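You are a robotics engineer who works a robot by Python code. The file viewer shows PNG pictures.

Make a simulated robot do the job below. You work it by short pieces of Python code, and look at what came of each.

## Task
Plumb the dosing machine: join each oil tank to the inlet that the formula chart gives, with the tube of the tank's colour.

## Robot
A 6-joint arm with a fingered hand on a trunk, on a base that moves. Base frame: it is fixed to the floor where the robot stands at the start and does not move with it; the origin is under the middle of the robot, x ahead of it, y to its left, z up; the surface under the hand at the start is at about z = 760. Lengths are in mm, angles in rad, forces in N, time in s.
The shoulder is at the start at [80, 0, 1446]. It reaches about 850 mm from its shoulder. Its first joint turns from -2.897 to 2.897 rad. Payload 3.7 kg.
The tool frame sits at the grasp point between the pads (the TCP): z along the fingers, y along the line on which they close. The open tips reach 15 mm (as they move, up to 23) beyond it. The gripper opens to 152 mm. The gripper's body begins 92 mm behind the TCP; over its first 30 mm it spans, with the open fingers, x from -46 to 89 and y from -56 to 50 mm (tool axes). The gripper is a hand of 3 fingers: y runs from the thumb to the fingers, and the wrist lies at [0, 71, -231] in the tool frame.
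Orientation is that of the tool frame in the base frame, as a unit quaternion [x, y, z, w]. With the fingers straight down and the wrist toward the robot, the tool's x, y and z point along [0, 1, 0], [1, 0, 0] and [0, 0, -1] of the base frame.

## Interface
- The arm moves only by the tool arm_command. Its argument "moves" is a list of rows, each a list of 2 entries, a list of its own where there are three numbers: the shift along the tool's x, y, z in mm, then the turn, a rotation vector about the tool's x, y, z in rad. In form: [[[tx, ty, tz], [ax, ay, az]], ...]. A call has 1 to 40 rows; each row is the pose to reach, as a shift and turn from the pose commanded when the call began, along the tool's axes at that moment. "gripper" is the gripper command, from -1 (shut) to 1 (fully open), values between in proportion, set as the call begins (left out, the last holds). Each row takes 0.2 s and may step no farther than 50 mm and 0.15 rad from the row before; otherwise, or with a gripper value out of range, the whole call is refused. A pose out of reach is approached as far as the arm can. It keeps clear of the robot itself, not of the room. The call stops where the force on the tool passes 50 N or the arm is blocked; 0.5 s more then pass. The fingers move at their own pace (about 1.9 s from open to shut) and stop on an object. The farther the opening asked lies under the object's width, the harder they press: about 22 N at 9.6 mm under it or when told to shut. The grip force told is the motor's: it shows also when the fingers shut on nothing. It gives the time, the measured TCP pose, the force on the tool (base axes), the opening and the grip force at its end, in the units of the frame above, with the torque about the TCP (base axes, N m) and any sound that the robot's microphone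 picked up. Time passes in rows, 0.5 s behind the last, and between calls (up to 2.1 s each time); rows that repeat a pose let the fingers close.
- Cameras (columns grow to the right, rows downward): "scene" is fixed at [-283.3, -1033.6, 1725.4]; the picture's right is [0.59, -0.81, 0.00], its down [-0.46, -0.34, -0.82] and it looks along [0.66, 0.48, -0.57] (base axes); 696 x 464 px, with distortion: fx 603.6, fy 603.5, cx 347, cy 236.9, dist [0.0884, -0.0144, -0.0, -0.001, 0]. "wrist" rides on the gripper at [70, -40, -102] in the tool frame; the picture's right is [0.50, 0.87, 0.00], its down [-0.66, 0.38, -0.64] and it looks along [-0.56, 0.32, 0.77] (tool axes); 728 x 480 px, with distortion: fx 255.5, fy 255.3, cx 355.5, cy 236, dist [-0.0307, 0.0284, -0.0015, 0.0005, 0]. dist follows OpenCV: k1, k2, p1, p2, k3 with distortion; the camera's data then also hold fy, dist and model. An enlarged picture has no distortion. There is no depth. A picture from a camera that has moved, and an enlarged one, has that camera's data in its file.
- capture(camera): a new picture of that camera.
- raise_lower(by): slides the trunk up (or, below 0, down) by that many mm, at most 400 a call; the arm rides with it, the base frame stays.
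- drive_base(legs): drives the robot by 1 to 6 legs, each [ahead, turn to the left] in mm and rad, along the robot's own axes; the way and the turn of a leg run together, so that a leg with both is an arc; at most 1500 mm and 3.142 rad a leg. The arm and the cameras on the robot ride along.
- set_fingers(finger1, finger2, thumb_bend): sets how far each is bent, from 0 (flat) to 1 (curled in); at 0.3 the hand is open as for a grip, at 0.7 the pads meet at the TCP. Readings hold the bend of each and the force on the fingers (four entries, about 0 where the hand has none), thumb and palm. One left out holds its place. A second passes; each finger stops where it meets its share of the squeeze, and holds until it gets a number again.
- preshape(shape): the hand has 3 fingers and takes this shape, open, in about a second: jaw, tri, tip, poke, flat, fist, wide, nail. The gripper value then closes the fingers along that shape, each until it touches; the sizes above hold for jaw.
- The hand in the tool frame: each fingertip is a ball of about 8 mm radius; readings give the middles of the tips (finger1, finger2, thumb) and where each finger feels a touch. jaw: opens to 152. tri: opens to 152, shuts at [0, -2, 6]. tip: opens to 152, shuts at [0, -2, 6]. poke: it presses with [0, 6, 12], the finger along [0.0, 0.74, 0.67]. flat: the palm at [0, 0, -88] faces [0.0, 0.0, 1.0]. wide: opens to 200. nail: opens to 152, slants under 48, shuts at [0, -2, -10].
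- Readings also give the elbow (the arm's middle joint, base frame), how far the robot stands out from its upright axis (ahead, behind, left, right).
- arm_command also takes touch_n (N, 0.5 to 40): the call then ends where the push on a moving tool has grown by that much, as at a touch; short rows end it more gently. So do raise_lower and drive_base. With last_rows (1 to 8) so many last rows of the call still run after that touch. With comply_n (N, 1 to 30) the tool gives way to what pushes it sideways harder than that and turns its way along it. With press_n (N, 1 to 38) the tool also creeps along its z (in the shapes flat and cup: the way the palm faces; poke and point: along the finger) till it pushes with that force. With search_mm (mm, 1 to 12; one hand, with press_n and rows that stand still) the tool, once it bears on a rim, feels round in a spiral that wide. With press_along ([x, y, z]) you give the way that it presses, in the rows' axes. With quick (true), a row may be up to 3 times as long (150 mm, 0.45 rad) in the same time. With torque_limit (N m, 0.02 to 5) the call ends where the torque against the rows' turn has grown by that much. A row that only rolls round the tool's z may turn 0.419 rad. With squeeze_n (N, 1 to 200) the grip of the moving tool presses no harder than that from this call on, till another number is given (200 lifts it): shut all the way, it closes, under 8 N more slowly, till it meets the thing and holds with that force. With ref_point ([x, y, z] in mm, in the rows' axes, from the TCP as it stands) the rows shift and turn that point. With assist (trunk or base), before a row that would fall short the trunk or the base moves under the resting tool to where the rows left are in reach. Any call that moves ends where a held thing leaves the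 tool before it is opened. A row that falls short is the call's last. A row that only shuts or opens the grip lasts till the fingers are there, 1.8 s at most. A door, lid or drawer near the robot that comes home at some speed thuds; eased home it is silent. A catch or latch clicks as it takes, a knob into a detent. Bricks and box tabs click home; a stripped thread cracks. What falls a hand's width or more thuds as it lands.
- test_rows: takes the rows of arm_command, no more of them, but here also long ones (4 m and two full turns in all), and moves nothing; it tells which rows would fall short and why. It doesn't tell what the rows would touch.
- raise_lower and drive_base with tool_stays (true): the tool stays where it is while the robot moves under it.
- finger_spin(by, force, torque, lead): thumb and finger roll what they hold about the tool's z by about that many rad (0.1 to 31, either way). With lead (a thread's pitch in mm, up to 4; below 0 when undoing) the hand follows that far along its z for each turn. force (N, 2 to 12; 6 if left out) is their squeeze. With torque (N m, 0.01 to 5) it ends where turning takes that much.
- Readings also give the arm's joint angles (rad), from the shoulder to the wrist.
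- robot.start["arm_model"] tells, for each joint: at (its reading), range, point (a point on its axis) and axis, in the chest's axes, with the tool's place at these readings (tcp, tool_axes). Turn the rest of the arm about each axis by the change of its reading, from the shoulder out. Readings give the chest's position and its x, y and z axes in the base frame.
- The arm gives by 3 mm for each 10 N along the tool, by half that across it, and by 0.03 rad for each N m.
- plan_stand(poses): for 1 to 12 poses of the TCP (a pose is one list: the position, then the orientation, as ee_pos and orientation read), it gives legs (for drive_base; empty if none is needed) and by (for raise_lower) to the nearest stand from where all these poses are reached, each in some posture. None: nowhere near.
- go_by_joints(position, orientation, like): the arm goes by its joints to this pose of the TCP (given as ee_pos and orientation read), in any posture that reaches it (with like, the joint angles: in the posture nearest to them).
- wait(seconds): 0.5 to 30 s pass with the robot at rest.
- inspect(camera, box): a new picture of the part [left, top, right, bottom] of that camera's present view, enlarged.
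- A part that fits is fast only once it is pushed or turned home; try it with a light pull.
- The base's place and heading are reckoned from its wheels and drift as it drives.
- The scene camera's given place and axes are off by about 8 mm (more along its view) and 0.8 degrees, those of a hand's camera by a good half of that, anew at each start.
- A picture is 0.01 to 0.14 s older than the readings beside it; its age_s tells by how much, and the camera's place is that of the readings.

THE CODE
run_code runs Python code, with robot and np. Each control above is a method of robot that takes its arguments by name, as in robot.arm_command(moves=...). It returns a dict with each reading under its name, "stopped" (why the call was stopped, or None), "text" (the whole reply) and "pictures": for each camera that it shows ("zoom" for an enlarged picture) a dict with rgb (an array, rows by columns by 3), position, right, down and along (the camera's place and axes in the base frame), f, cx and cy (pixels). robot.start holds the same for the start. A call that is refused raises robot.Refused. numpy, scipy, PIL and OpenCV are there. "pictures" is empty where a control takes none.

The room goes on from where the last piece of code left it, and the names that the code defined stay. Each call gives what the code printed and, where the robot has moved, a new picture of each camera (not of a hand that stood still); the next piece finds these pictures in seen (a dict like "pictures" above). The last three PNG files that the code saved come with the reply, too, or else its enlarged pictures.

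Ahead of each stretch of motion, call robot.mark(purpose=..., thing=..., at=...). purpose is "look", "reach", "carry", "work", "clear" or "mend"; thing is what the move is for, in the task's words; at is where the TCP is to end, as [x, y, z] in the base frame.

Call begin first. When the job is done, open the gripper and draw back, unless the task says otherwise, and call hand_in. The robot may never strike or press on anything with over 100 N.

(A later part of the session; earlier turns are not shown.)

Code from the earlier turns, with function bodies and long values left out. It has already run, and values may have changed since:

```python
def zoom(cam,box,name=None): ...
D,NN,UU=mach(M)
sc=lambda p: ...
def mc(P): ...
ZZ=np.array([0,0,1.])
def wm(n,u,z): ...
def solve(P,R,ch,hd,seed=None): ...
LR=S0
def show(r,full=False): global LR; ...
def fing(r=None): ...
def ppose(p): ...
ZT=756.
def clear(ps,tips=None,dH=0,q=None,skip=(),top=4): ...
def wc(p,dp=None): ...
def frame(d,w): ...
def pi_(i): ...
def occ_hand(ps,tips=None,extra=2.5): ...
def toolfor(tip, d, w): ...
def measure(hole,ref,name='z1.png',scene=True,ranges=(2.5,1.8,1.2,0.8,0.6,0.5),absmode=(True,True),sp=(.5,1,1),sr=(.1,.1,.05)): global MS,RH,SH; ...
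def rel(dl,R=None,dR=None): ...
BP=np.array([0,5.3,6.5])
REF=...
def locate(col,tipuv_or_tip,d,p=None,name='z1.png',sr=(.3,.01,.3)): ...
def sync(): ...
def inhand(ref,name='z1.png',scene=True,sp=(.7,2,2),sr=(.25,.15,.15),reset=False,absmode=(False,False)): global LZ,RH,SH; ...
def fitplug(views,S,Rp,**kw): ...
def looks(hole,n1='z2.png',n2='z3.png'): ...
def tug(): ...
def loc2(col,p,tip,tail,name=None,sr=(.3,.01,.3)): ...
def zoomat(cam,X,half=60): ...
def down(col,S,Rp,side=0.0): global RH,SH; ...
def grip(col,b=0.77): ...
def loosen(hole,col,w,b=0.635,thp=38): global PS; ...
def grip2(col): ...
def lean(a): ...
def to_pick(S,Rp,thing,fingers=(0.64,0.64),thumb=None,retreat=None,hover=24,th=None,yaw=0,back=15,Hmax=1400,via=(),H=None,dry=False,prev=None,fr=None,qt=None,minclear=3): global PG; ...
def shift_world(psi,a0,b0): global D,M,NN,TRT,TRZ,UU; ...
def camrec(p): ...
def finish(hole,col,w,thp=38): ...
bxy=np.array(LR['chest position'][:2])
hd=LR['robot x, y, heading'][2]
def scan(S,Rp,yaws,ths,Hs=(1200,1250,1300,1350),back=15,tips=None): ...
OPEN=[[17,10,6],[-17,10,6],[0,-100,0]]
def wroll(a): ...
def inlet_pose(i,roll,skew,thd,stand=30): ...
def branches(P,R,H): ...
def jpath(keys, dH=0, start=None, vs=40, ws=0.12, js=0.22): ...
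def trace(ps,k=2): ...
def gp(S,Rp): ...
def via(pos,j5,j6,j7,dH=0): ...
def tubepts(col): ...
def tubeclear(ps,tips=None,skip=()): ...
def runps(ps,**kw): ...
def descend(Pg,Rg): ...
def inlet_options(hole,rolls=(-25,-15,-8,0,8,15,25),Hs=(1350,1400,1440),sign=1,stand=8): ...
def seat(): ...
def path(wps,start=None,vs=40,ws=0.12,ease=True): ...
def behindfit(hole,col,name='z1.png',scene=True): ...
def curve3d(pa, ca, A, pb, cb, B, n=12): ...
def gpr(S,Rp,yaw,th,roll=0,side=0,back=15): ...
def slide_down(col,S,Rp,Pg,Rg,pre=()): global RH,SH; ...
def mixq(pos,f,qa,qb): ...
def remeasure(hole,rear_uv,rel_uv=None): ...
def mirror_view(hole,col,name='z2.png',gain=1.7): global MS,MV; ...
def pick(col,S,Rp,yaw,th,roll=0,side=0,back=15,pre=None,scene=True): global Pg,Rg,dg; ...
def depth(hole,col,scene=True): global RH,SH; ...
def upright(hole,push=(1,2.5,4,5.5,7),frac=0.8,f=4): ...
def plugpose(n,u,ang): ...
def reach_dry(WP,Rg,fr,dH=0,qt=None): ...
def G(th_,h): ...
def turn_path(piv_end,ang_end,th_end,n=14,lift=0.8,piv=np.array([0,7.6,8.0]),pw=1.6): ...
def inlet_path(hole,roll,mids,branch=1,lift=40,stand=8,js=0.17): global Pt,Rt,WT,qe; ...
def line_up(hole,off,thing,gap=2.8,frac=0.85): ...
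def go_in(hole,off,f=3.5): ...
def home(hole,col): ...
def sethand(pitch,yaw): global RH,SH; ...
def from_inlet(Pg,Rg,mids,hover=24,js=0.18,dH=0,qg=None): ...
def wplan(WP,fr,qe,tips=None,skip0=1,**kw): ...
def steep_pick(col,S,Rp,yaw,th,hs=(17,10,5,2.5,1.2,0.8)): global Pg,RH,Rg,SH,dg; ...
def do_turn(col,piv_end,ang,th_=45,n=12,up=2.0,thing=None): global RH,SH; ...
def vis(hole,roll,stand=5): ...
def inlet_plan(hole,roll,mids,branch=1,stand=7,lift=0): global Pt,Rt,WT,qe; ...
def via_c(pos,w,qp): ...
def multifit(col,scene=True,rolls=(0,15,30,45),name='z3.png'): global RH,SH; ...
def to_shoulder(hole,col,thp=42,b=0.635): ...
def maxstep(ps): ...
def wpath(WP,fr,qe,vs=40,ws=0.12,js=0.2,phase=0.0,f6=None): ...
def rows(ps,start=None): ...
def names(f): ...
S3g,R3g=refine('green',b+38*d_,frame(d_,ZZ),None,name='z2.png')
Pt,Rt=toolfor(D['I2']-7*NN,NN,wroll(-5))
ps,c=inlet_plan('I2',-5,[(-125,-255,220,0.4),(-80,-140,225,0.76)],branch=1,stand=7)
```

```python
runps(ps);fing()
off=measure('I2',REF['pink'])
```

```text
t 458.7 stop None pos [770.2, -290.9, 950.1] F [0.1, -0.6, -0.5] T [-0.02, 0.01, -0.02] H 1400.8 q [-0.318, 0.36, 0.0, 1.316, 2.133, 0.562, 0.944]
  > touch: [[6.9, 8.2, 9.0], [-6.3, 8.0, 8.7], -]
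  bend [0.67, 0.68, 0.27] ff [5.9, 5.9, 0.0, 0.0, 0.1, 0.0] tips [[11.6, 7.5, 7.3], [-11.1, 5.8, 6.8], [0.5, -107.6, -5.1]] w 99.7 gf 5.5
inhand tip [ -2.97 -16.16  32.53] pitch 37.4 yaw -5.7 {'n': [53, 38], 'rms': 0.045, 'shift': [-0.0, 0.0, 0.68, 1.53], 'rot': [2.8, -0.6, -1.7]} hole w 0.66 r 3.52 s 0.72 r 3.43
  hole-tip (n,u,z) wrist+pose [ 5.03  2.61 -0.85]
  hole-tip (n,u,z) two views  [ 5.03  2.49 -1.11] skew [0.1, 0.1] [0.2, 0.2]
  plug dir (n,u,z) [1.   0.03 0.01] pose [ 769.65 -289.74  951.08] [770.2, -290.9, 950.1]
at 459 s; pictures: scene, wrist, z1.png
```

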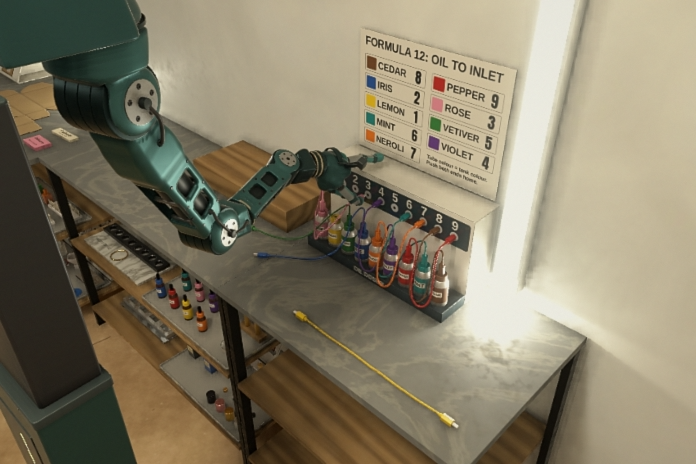

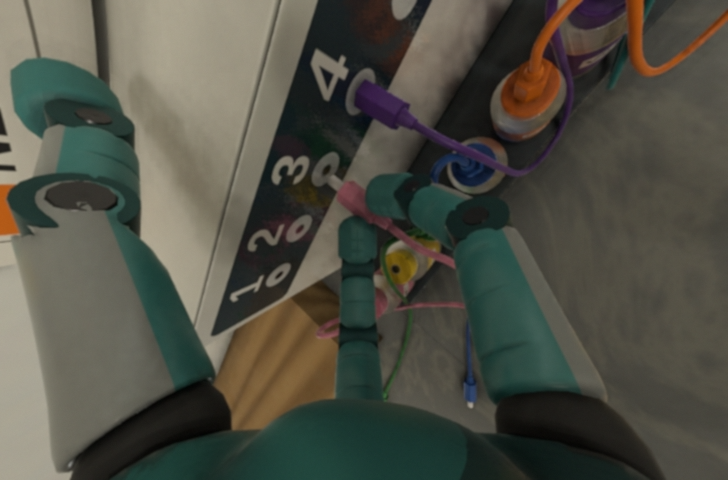

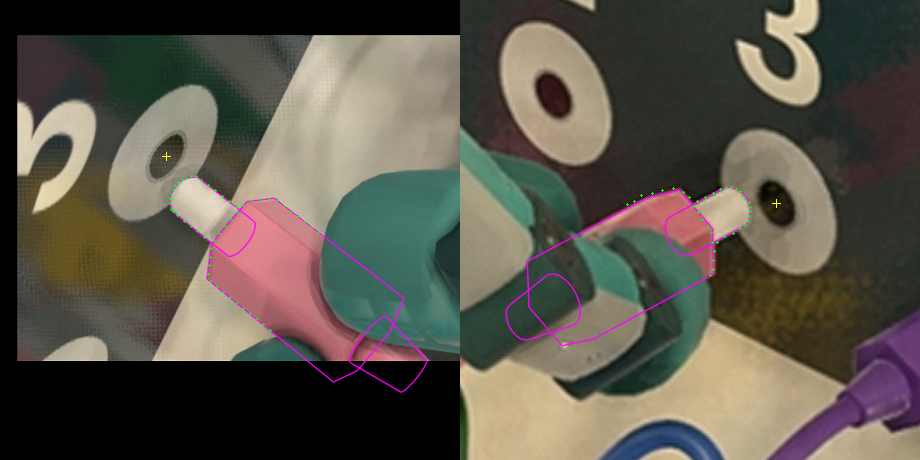

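```python
line_up('I2',off,'pink tube plug into inlet 3');fing()
off=measure('I2',REF['pink'])
```

```text
t 459.5 stop None pos [772.0, -293.1, 948.7] F [-0.2, -0.1, -1.3] T [-0.01, -0.01, 0.0] H 1400.8 q [-0.3, 0.361, 0.0, 1.318, 2.199, 0.539, 0.871]
  > touch: [[6.8, 8.8, 8.5], [-6.3, 8.0, 9.0], -]
  bend [0.67, 0.68, 0.27] ff [5.9, 6.0, 0.0, 0.1, 0.1, 0.1] tips [[11.6, 7.5, 7.3], [-11.1, 5.8, 6.8], [0.5, -107.6, -5.1]] w 99.8 gf 5.9
inhand tip [ -2.93 -16.2   32.57] pitch 37.2 yaw -5.6 {'n': [54, 39], 'rms': 0.047, 'shift': [-0.0, 0.0, 0.57, 1.08], 'rot': [0.4, -0.1, -0.1]} hole w 0.53 r 3.53 s 0.64 r 3.36
  hole-tip (n,u,z) wrist+pose [ 3.08 -0.15  0.68]
  hole-tip (n,u,z) two views  [ 3.4  -0.31  0.06] skew [0.1, 0.1] [0.2, 0.2]
  plug dir (n,u,z) [1.   0.01 0.  ] pose [ 771.59 -292.87  950.43] [772.0, -293.1, 948.7]
at 460 s; pictures: scene, wrist, z1.png
```

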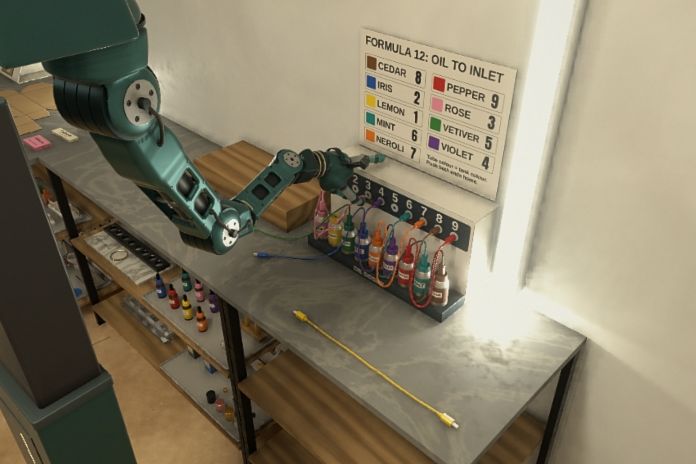

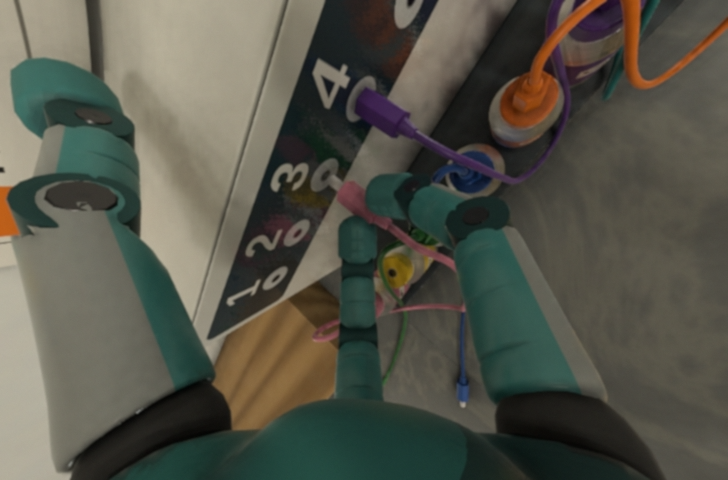

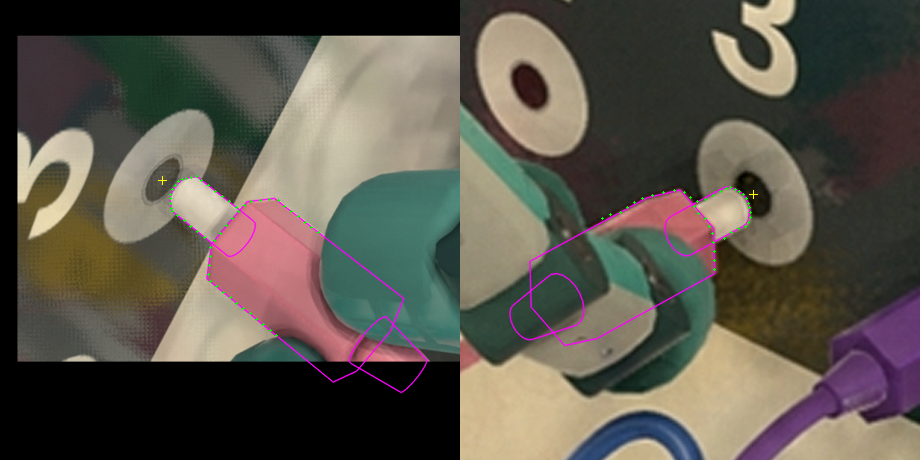

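```python
go_in('I2',off,f=4)
```

```text
t 461.9 stop stopped in row 9: the force on the tool changed by as much as was asked; the commanded pose now lies on the row's line, as far along as the tool got pos [780.3, -295.2, 950.0] F [2.1, -0.4, 0.1] T [-0.01, 0.0, 0.01] H 1400.8 q [-0.295, 0.389, 0.0, 1.272, 2.182, 0.525, 0.894]
  > touch: [[6.1, 9.0, 11.1], [-5.6, 7.9, 12.1], -]
  bend [0.68, 0.68, 0.27] ff [6.8, 7.3, 0.0, 0.0, 0.0, 0.0] tips [[10.2, 5.5, 6.1], [-10.2, 5.9, 6.8], [0.5, -107.6, -5.1]] w 98.8 gf 6.6
moved 4.977560154694953 deep by the arm
at 462 s; pictures: scene, wrist, z1.png, z2.png
```

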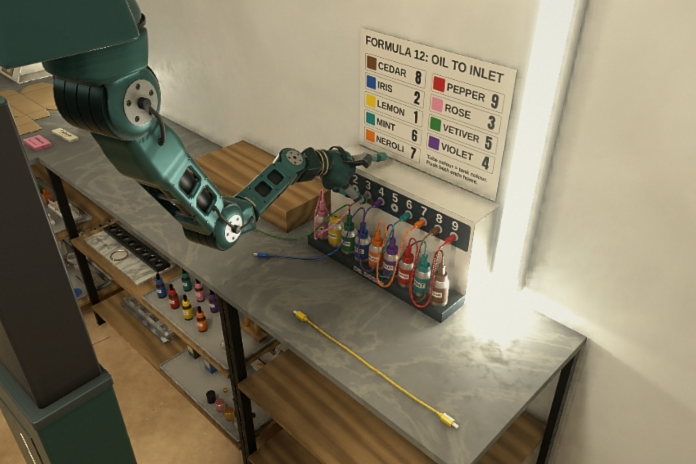

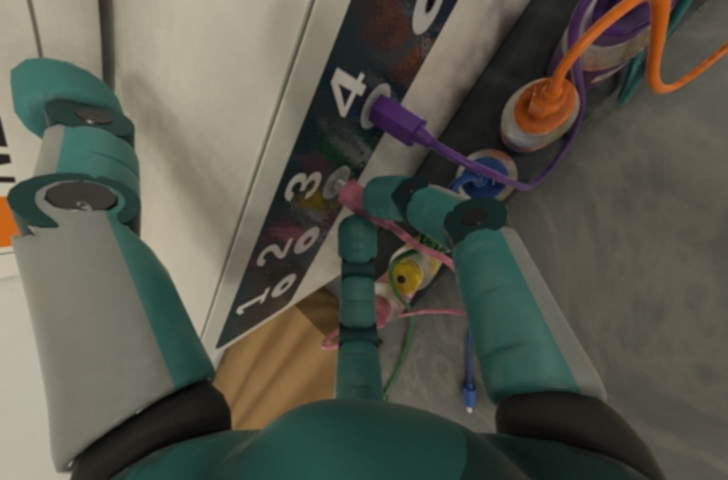

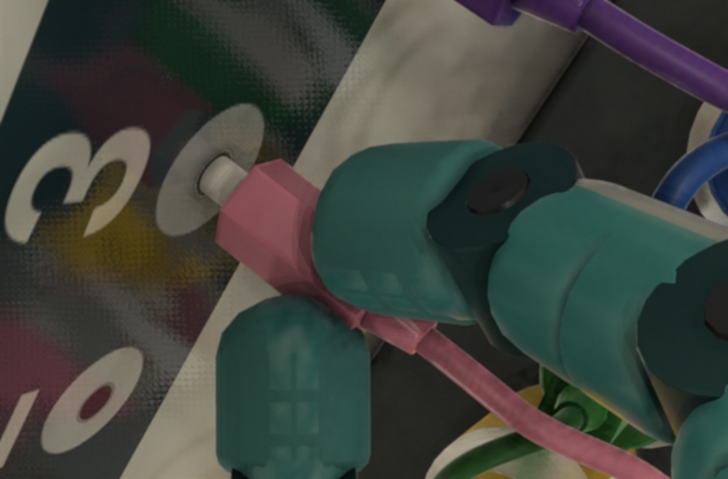

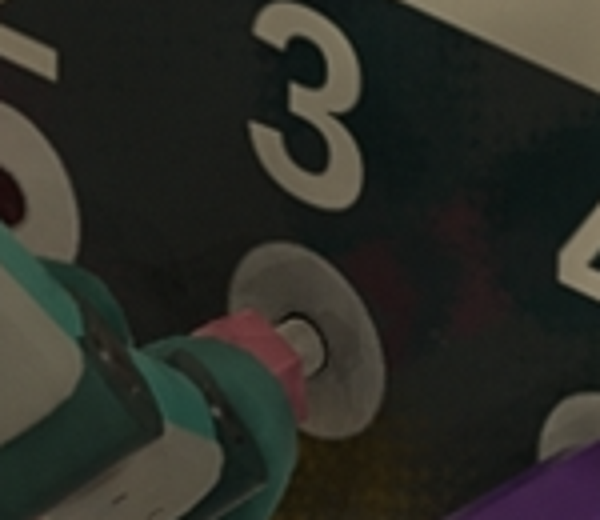

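```python
depth('I2','pink',scene=True)
```

```text
shoulder-hole [-7.16  1.21 -2.58] dir [1.   0.02 0.06] {'n': [45, 30], 'rms': 0.056, 'shift': [-0.0, 0.0, 0.69, 2.33], 'rot': [-1.8, -3.3, -0.7]}
pinch 20.6 behind the shoulder, 9.0 off the axis
at 462 s; pictures: z1.png
```

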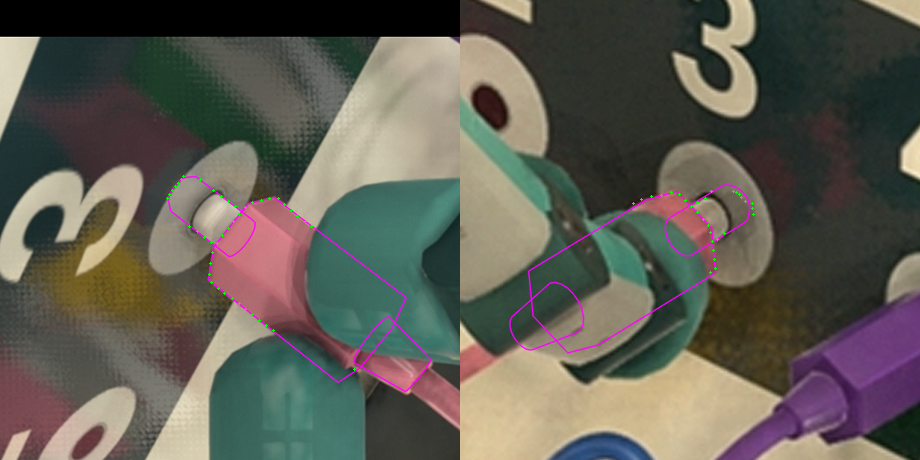

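```python
print(to_shoulder('I2','pink',thp=42,b=0.642))
```

```text
t 462.9 stop None pos [779.9, -295.5, 948.8] F [-0.3, 0.3, -0.4] T [0.02, 0.01, 0.02] H 1400.8 q [-0.293, 0.391, 0.0, 1.271, 2.182, 0.524, 0.892]
shoulder-hole [-6.38  0.22 -1.68] moved in hand [-0.5  -0.07 -0.76] dir [1.   0.02 0.07] {'n': [63], 'rms': 0.061, 'shift': [0.0, -0.0], 'rot': [3.3, -0.3, -0.1]}
rows 2 ok True margin 0.52 maxstep 0.09 min|j6| 0.34 elbow z 1085 end [-0.26  0.3   0.    1.32  2.17  0.34  0.9 ]
  clear [('f15', 'plugI3', np.float64(3.3), 2), ('f14', 'plugI3', np.float64(4.4), 2), ('f16', 'plugI3', np.float64(10.8), 2), ('th5', 'mach', np.float64(12.3), 1)]
t 463.7 stop None pos [767.4, -292.8, 941.3] F [0.2, 0.0, 1.1] T [-0.05, 0.04, 0.04] H 1400.3 q [-0.255, 0.297, 0.0, 1.333, 2.19, 0.344, 0.874]
t 464.8 stop None pos [767.9, -295.1, 940.4] F [-1.3, -1.6, -0.2] T [-0.01, -0.01, -0.05] H 1400.2 q [-0.255, 0.298, 0.0, 1.33, 2.182, 0.346, 0.885]
  > touch: [[4.3, -1.7, 9.0], -, -]
  bend [0.72, 0.72, 0.26] ff [5.2, 0.0, 0.0, 0.0, 0.0, 0.0] tips [[5.1, 2.6, -0.1], [-7.7, 3.7, 0.3], [-0.4, -107.0, -5.7]] w 94.8 gf 2.6
True
at 465 s; pictures: scene, wrist, z1.png, z2.png, z3.png
```

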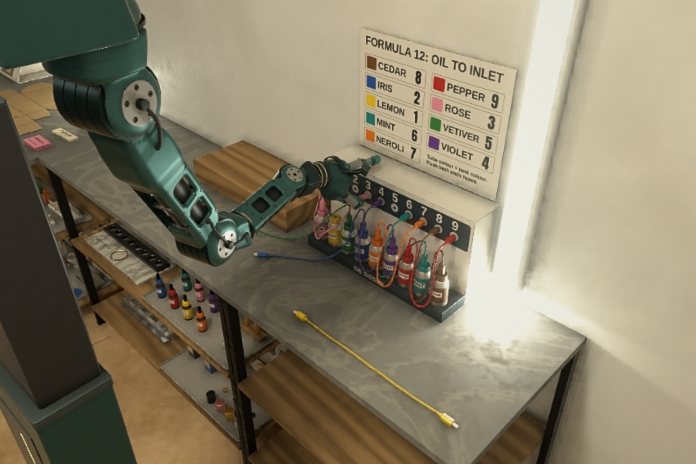

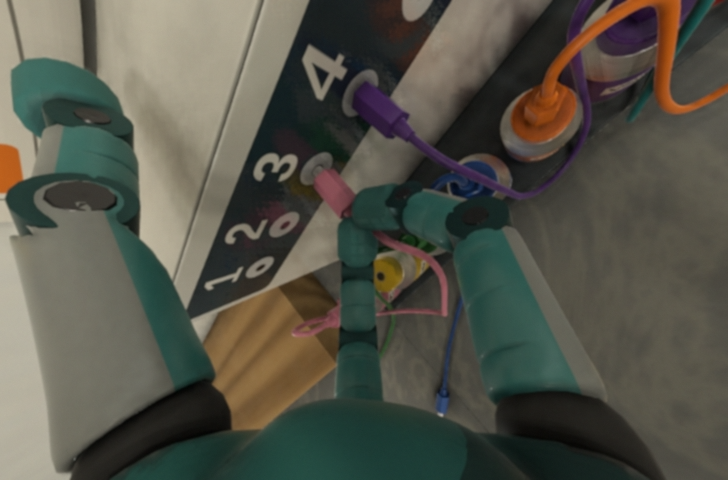

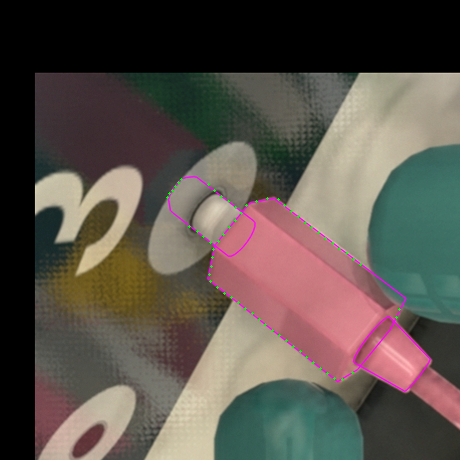

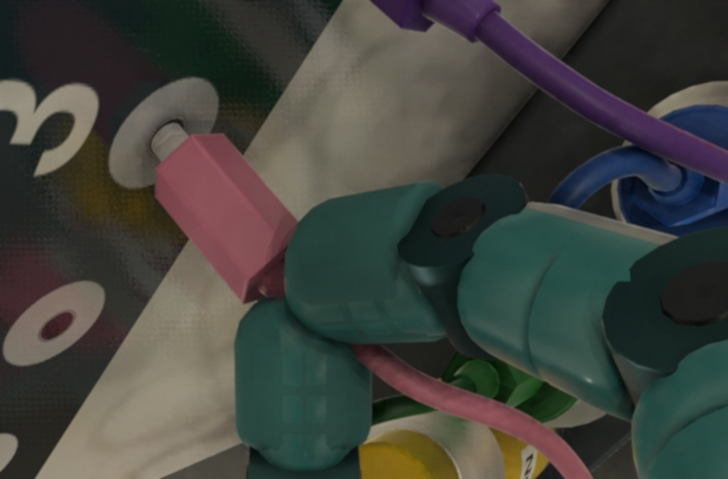

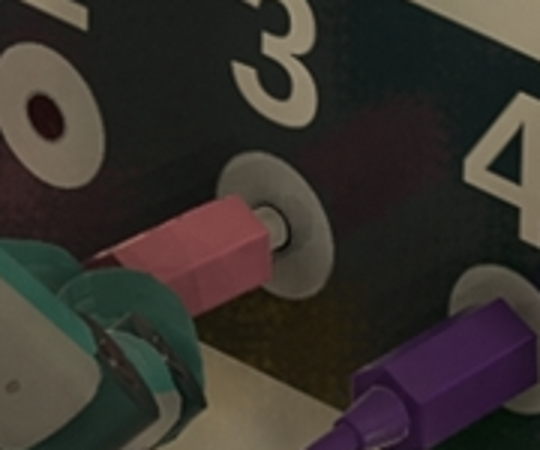

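```python
f3=zoom('wrist',[290,130,440,250]);Pc,Rc=ppose(f3);e=zoomat('scene',D['I2']-10*NN,58)
d0=NN+0.1*ZZ;d0/=np.linalg.norm(d0)
S,Rp,inf=fitplug([(f3,wc(f3)),(e,sc(e))],D['I2']-6.5*NN-1*ZZ,frame(d0,ZZ),sp=(2,2,2),sr=(.5,.15,.15),occ=occ_hand((Pc,Rc),extra=0.5)+[(D['I2']+7*NN,11)],ref=REF['pink'],name='z1.png',shift=[.01,1.5],ranges=(4,3.5,3,2,1.5,1,.7,.6),absmode=[True,True])
m3=lambda v:np.array([v@NN,v@UU,v[2]])
print(m3(S-D['I2']),m3(Rp[:,0]),pi_(inf))
Fp=frame(Rp[:,0],ZZ)
for t_ in LR['fingertips'][:2]+[[4.3,-1.7,9.0],BP]:
    X=Pc+Rc@np.array(t_);print('in plug frame',Fp.T@(X-S),' hole frame',m3(X-D['I2']))
print(BP,m3(PS['Pn']-Pc),m3(Rc[:,0]))
```

```text
[-5.98  0.33 -1.39] [1.   0.08 0.03] {'n': [54, 41], 'rms': 0.071, 'shift': [-0.0, 0.0, 0.98, 1.85], 'rot': [-2.0, 4.0, -4.6]}
in plug frame [-34.28  -8.48   5.71]  hole frame [-40.99   6.01   3.24]
in plug frame [-35.85   4.11   3.66]  hole frame [-41.48  -6.66   1.14]
in plug frame [-25.19  -7.32   1.45]  hole frame [-31.72   5.59  -0.73]
in plug frame [-32.46  -3.79  -1.47]  hole frame [-38.58   1.5   -3.88]
[0.  5.3 6.5] [ 0.72 -1.62  0.62] [-0.01  1.    0.08]
at 465 s; pictures: z1.png
```

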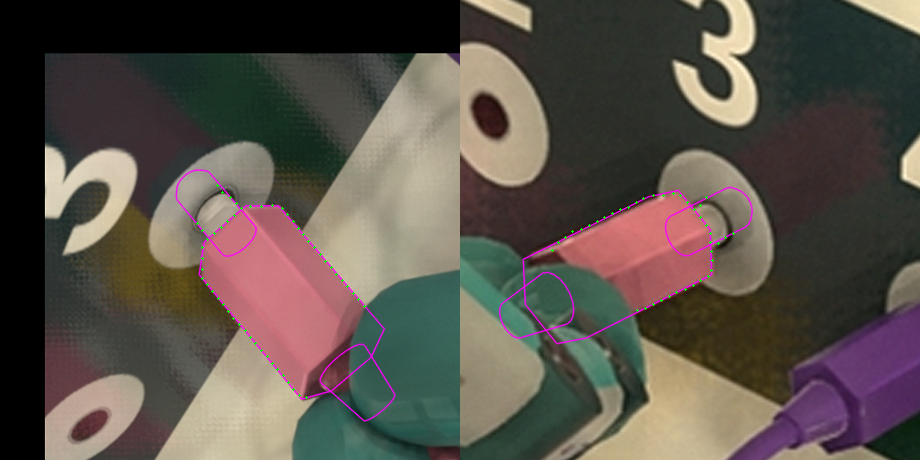

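```python
robot.mark(purpose='mend',thing='pink tube plug in inlet 3',at=(Pc-2*NN).tolist())
show(robot.set_fingers(finger1=0.655,finger2=0.655));fing()
def insock(hole,col,name='z1.png'):
    ax=-ZZ if hole[0]=='T' else NN
    f3=zoom('wrist',[290,130,440,250]);Pc,Rc=ppose(f3);e=zoomat('scene',D[hole]-10*ax,58)
    S,Rp,inf=fitplug([(f3,wc(f3)),(e,sc(e))],D[hole]-6.5*ax,frame(ax,ZZ if hole[0]=='I' else NN),sp=(2,2,2),sr=(.5,.15,.15),occ=occ_hand((Pc,Rc),extra=0.5)+[(D[hole]+7*ax,11)],ref=REF[col],name=name,shift=[.01,1.5],ranges=(4,3.5,3,2,1.5,1,.7,.6),absmode=[True,True])
    print('shoulder',m3(S-D[hole]),'dir',m3(Rp[:,0]),pi_(inf))
    Fp=frame(Rp[:,0],ZZ if hole[0]=='I' else NN)
    for t_ in LR['fingertips'][:2]+[BP]:
        X=Pc+Rc@np.array(t_);print('in plug frame',Fp.T@(X-S),' hole frame',m3(X-D[hole]))
    return S,Rp,Pc,Rc
S,Rp,Pc,Rc=insock('I2','pink')
```

```text
t 466.1 stop None pos [769.2, -293.9, 940.5] F [-0.3, 0.1, -0.8] T [-0.03, 0.01, -0.03] H 1400.6 q [-0.255, 0.3, 0.0, 1.328, 2.183, 0.344, 0.885]
  bend [0.66, 0.65, 0.2] ff [0.0, 0.1, 0.1, 0.0, 0.1, 0.0] tips [[13.4, 8.1, 6.9], [-16.0, 8.1, 5.9], [-0.4, -107.0, -5.7]] w 102.2 gf 0.0
shoulder [-6.19  1.21 -2.58] dir [1.   0.03 0.08] {'n': [61, 49], 'rms': 0.073, 'shift': [-0.0, 0.0, 1.08, 2.42], 'rot': [-2.0, -4.4, -1.8]}
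in plug frame [-33.3  -13.53  -0.17]  hole frame [-39.76  13.76  -5.34]
in plug frame [-34.89  15.8   -1.75]  hole frame [-40.36 -15.61  -7.04]
in plug frame [-31.78   0.04   0.76]  hole frame [-37.91   0.23  -4.29]
at 466 s; pictures: scene, wrist, z1.png
```

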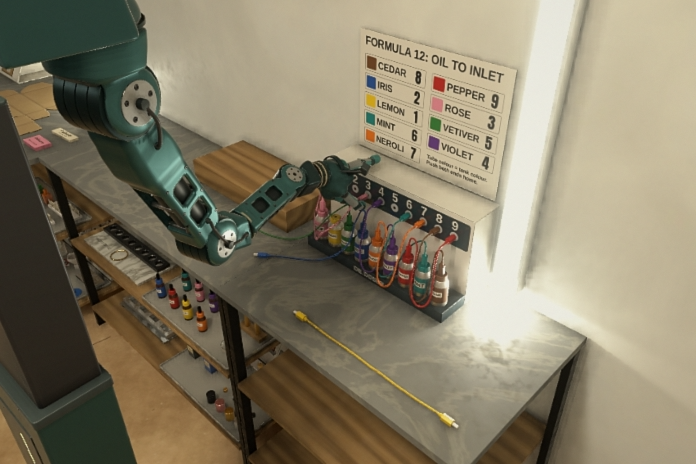

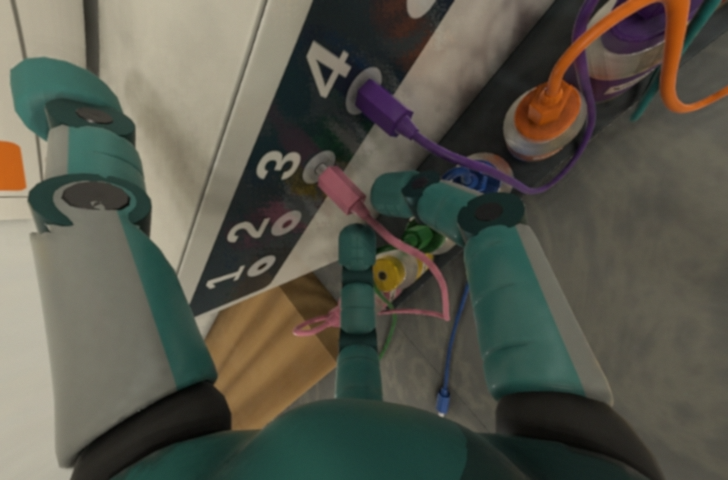

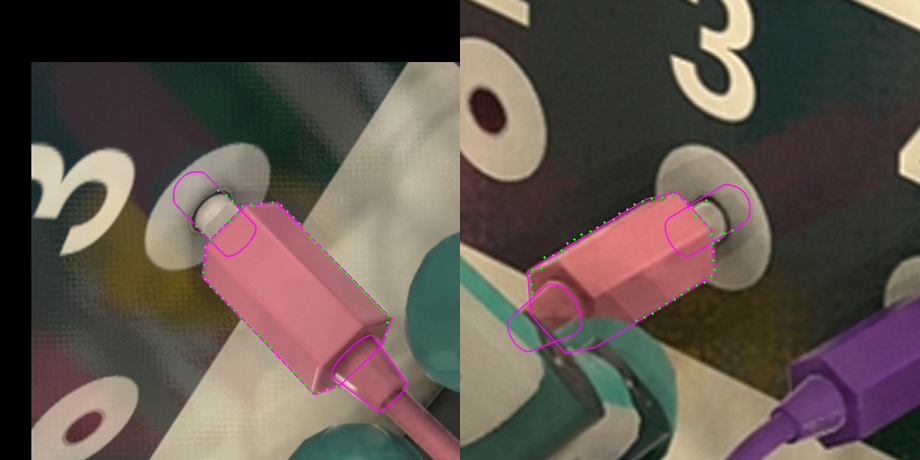

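```python
show(robot.arm_command(moves=rel([-3.5*NN+0.3*UU])))
show(robot.set_fingers(finger1=0.8,finger2=0.8));fing()
looks('I2')
```

```text
t 466.6 stop None pos [764.8, -293.6, 941.9] F [0.8, 0.5, 0.1] T [0.0, -0.02, -0.01] H 1400.6 q [-0.257, 0.288, 0.0, 1.347, 2.194, 0.349, 0.871]
t 468.0 stop None pos [765.7, -294.7, 940.2] F [1.2, 0.8, 0.1] T [-0.01, -0.01, 0.01] H 1400.6 q [-0.257, 0.288, 0.0, 1.344, 2.194, 0.347, 0.874]
  bend [0.72, 0.72, 0.25] ff [0.1, 0.1, 0.0, 0.0, 0.0, 0.0] tips [[6.4, 2.9, -0.1], [-6.6, 3.5, 0.8], [0.4, -106.8, -5.1]] w 95.2 gf 0.1
at 468 s; pictures: scene, wrist, z2.png, z3.png
```

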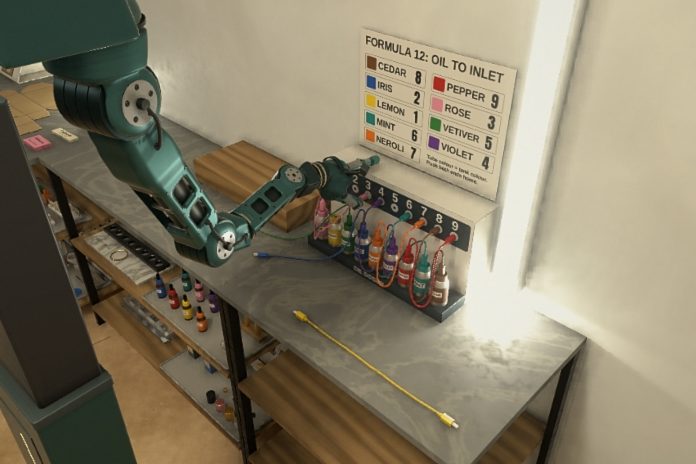

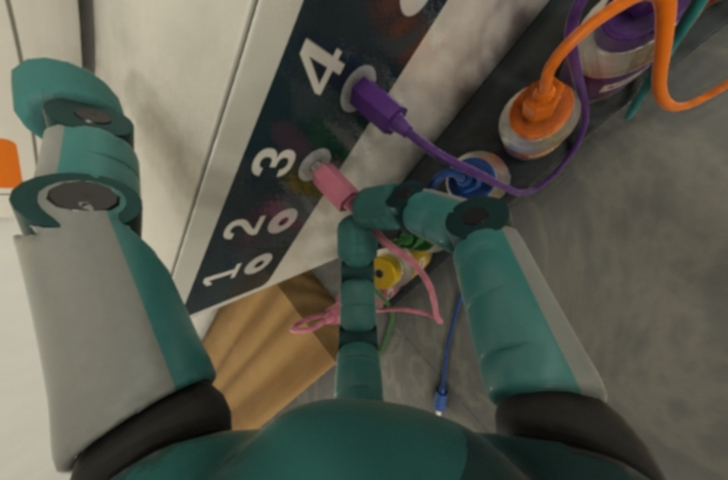

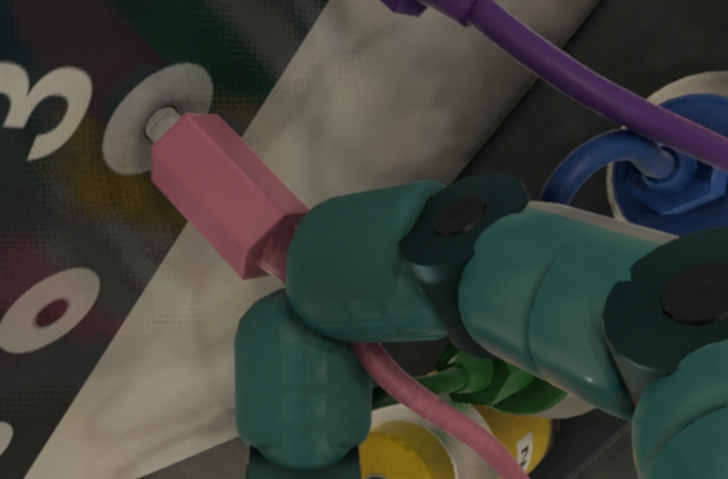

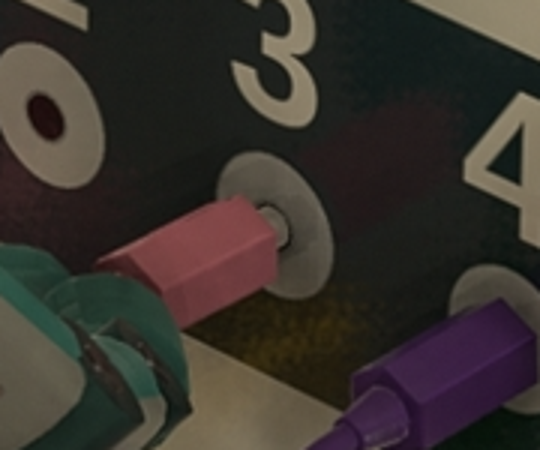

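```python
S,Rp,Pc,Rc=insock('I2','pink')
print(BP)
```

```text
shoulder [-6.31  2.37 -1.23] dir [ 1.   -0.01 -0.02] {'n': [57, 54], 'rms': 0.07, 'shift': [-0.0, 0.0, 1.79, 2.27], 'rot': [-2.1, 1.2, 0.5]}
in plug frame [-37.56  -5.2    3.6 ]  hole frame [-43.75   7.86   3.14]
in plug frame [-37.26   7.66   1.43]  hole frame [-43.59  -5.01   0.97]
in plug frame [-34.75   0.61  -3.38]  hole frame [-41.12   2.03  -3.9 ]
[0.  5.3 6.5]
at 468 s; pictures: z1.png
```

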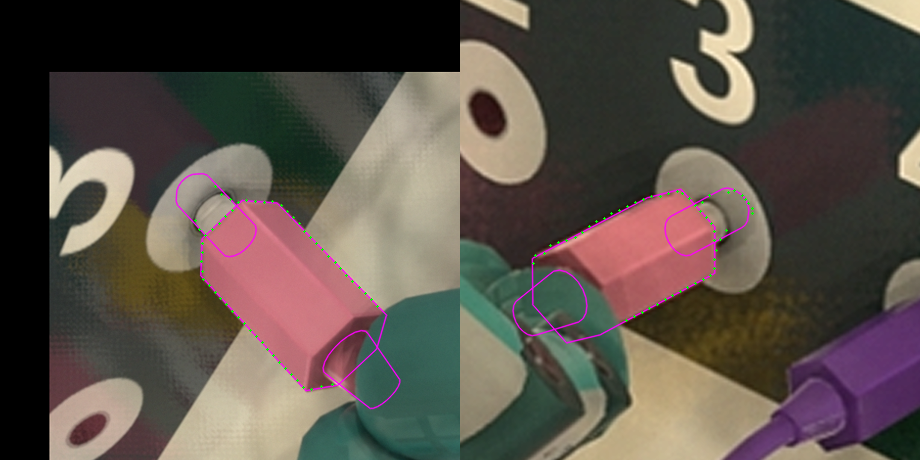

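```python
robot.mark(purpose='work',thing='pink tube plug into inlet 3',at=(Pc+8*NN).tolist())
home('I2','pink')
```

```text
t 470.4 stop stopped in row 10: the force on the tool changed by as much as was asked; the commanded pose now lies on the row's line, as far along as the tool got pos [775.5, -297.1, 936.6] F [-5.5, 1.5, 0.1] T [0.02, 0.02, -0.01] H 1400.6 q [-0.25, 0.328, 0.0, 1.272, 2.149, 0.335, 0.925]
  > touch: [[4.6, -3.0, 8.2], -, -]
  > heard: snap
went 8.5
  bend [0.73, 0.72, 0.18] ff [1.4, 0.1, 0.0, 0.1, 0.1, 0.0] tips [[5.4, 2.9, -0.9], [-6.9, 3.8, -0.2], [1.3, -106.1, -3.8]] w 93.6 gf 0.6
t 471.2 stop None pos [771.2, -296.0, 937.1] F [7.8, 0.2, 0.7] T [0.0, -0.01, 0.01] H 1400.6 q [-0.253, 0.305, 0.0, 1.312, 2.166, 0.339, 0.902]
['T0', 'T2', 'T3', 'T7', 'T8', 'I7', 'T6', 'I8', 'T5', 'I3', 'I5', 'T4', 'I6', 'I2']
at 471 s; pictures: scene, wrist, z2.png, z3.png
```

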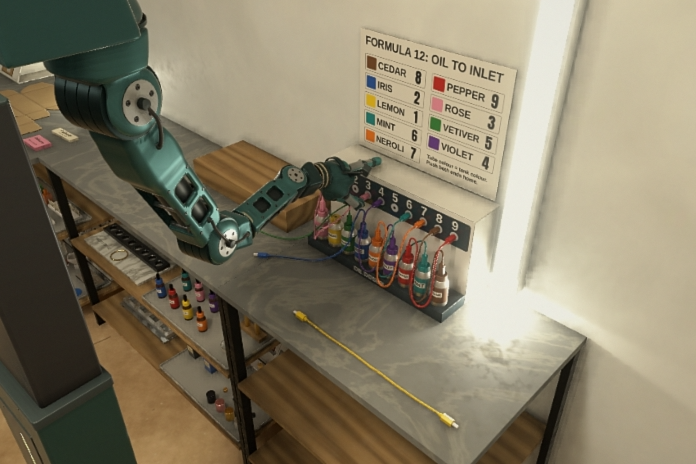

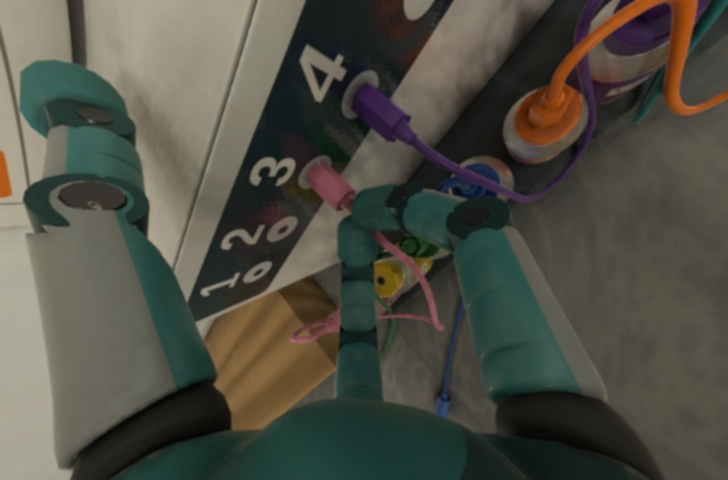

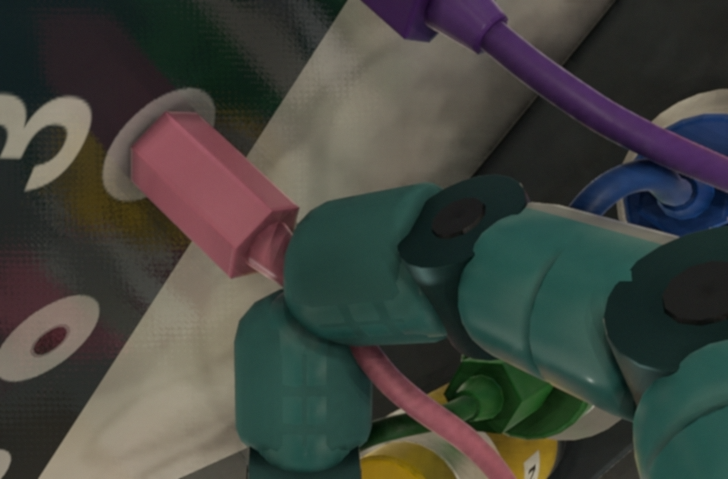

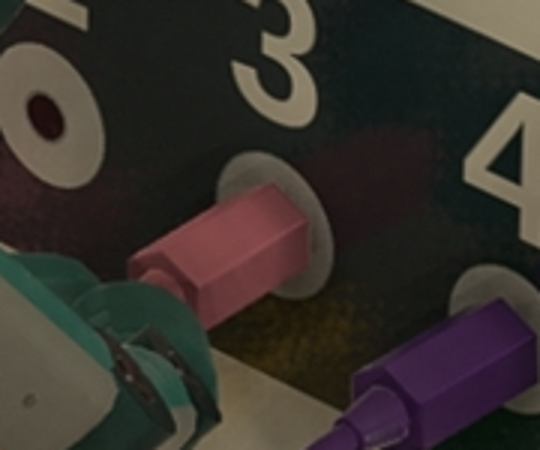

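```python
Pc,Rc=sync()
robot.mark(purpose='clear',thing='pink tube plug in inlet 3',at=(Pc-12*NN+32*ZZ).tolist())
show(robot.set_fingers(finger1=0.64,finger2=0.64));fing()
pz0=zoom('scene',[225,170,385,280],'z1.png')
scan(S3g,R3g,(0,-6,-12),(40,),Hs=(1180,1205,1230),tips=OPEN)
```

```text
t 472.3 stop None pos [767.5, -295.5, 936.1] F [0.9, 1.1, 1.4] T [-0.01, 0.03, -0.03] H 1399.2 q [-0.255, 0.298, 0.0, 1.319, 2.173, 0.346, 0.895]
  bend [0.65, 0.65, 0.24] ff [0.0, 0.0, 0.1, 0.0, 0.0, 0.1] tips [[16.6, 9.3, 6.0], [-15.4, 9.6, 5.7], [0.3, -105.3, -4.7]] w 102.0 gf 0.1
0 40 ['--', '--', '--']
-6 40 ['1180 m0.39 j4 0.4', '--', '--']  clear [('f12', 'block', np.float64(1.3), 0), ('wrist', 'plugT0', np.float64(2.9), 0)]
-12 40 ['1180 m0.73 j4 0.8', '1205 m0.54 j4 0.6', '--']  clear [('f12', 'block', np.float64(5.4), 0), ('f11', 'block', np.float64(8.9), 0)]
at 472 s; pictures: scene, wrist, z1.png
```

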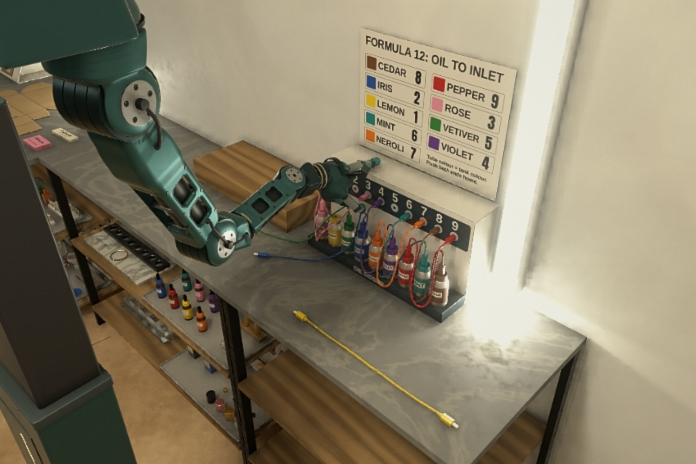

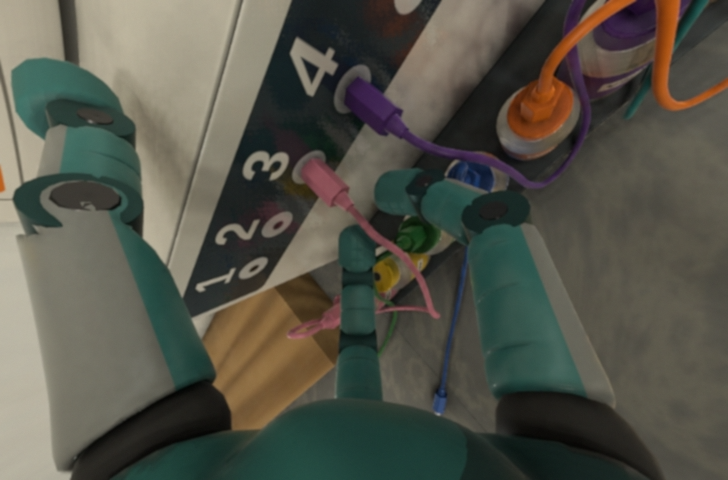

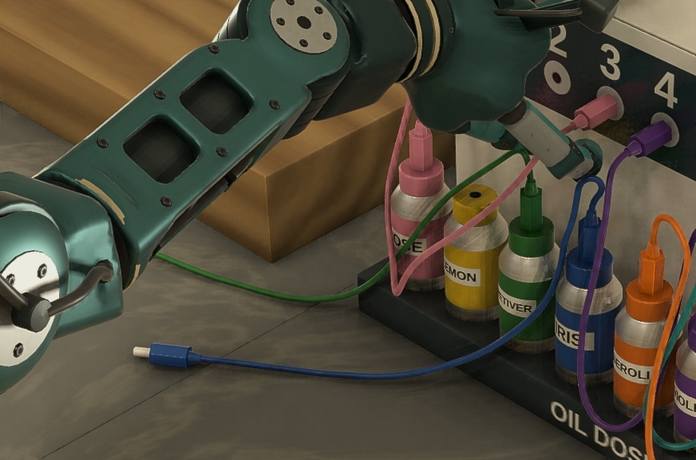

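```python
sk=[(f+str(i),'bench') for f in('f1','f2') for i in range(7)]
for yaw,roll,th,back in [(-12,0,40,17),(-12,6,40,17),(-12,-6,40,17),(-13,0,43,17),(-13,0,37,17)]:
    Pg,Rg,dg=gpr(S3g,R3g,yaw,th,roll,0,back)
    for H in (1195,):
        q=solve(Pg-[0,0,3],Rg,np.r_[bxy,H],hd)
        print(yaw,roll,th,H,q,end='')
        if q is not None: clear([(Pg,Rg)],dH=H-LR['chest position'][2],q=q,skip=sk,top=3)
Pg,Rg,dg=gpr(S3g,R3g,-12,40,0,0,17)
P,R=sync();Hc=LR['chest position'][2];Pe=Pg+[0,0,40+Hc-1195]-6*NN
qs_=[q for q in branches(Pe,Rg,Hc) if q[5]<0][0];print(qs_)
ps,c=wplan([P-12*NN+32*ZZ,wm(-80,-140,ZT+238),wm(-118,-260,ZT+252),Pe],[0.04,0.26,0.6,1],qs_,skip0=2)
print(maxstep(ps))
```

```text
-12 0 40 1195 [-0.37  0.78  0.    0.67  1.43 -1.2   1.5 ]  clear [('f12', 'block', np.float64(5.1), 0), ('f11', 'block', np.float64(8.5), 0), ('f13', 'block', np.float64(11.5), 0)]
-12 6 40 1195 [-0.36  0.91  0.    0.39  1.48 -1.21  1.45]  clear [('f12', 'block', np.float64(2.4), 0), ('f11', 'block', np.float64(3.7), 0), ('f10', 'block', np.float64(5.6), 0)]
-12 -6 40 1195 [-0.38  0.69  0.    0.83  1.4  -1.18  1.49]  clear [('f12', 'block', np.float64(8.2), 0), ('f13', 'block', np.float64(13.6), 0), ('f11', 'block', np.float64(13.7), 0)]
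-13 0 43 1195 [-0.36  0.76  0.    0.66  1.5  -1.19  1.46]  clear [('f12', 'block', np.float64(5.8), 0), ('f11', 'block', np.float64(9.4), 0), ('f13', 'block', np.float64(12.0), 0)]
-13 0 37 1195 [-0.38  0.76  0.    0.74  1.35 -1.17  1.59]  clear [('f12', 'block', np.float64(5.8), 0), ('f11', 'block', np.float64(9.5), 0), ('f13', 'block', np.float64(12.0), 0)]
[-0.37  0.71  0.    0.96  1.35 -1.23  1.74]
phase 0 rows 17 j6 near 0 [ 0.1  -0.01 -0.12] margin 0.65 every row is in reach
[[13, -87, 201], [-11, -92, 220], [-44, -108, 229], [-72, -129, 236], [-86, -152, 240], [-96, -177, 244], [-105, -203, 247], [-112, -228, 249], [-117, -253, 251], [-120, -276, 254], [-120, -298, 256], [-118, -320, 258], [-114, -340, 260], [-109, -359, 262], [-104, -375, 263], [-100, -385, 264], [-97, -391, 264], [-97, -391, 264]]
  clear [('f16', 'plugI2', np.float64(70.0), 0), ('f16', 'plugT2', np.float64(73.8), 0), ('f15', 'plugI2', np.float64(74.4), 0), ('f15', 'plugT2', np.float64(75.8), 0)]
(0.11741640964105414, np.float64(37.35012108651809))
at 475 s; pictures: scene, wrist
```

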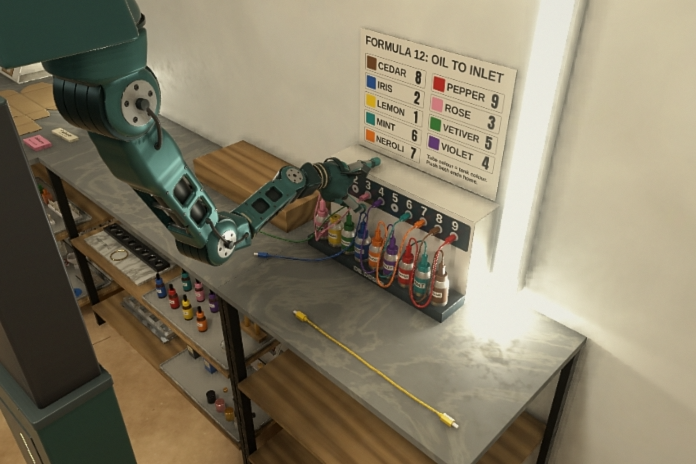

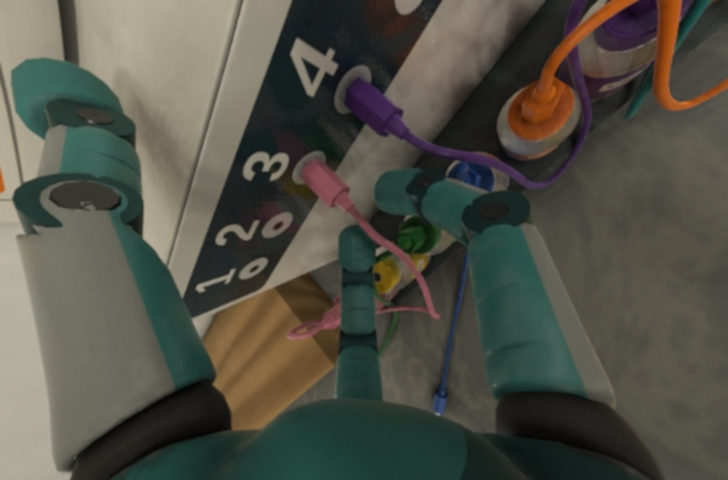

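```python
robot.mark(purpose='reach',thing='green tube free plug',at=Pg.tolist())
runps(ps)
pz0=zoom('scene',[225,170,385,280],'z1.png')
Sg4,Rg4,pzg=locate('green',S3g+12*R3g[:,0],R3g[:,0],name='z2.png')
```

```text
t 479.4 stop None pos [695.7, 23.2, 1025.1] F [0.6, 0.3, 0.2] T [0.0, -0.01, -0.01] H 1399.2 q [-0.374, 0.726, 0.0, 0.932, 1.356, -1.241, 1.731]
green S [698.01  41.91 766.65] m [ -98.41 -409.81  766.65] dir n,u -0.244 -0.97 {'n': [70], 'rms': 0.074, 'shift': [0.0, 0.0], 'rot': [4.7, -0.1, 0.6]}
at 479 s; pictures: scene, wrist, z1.png, z2.png
```

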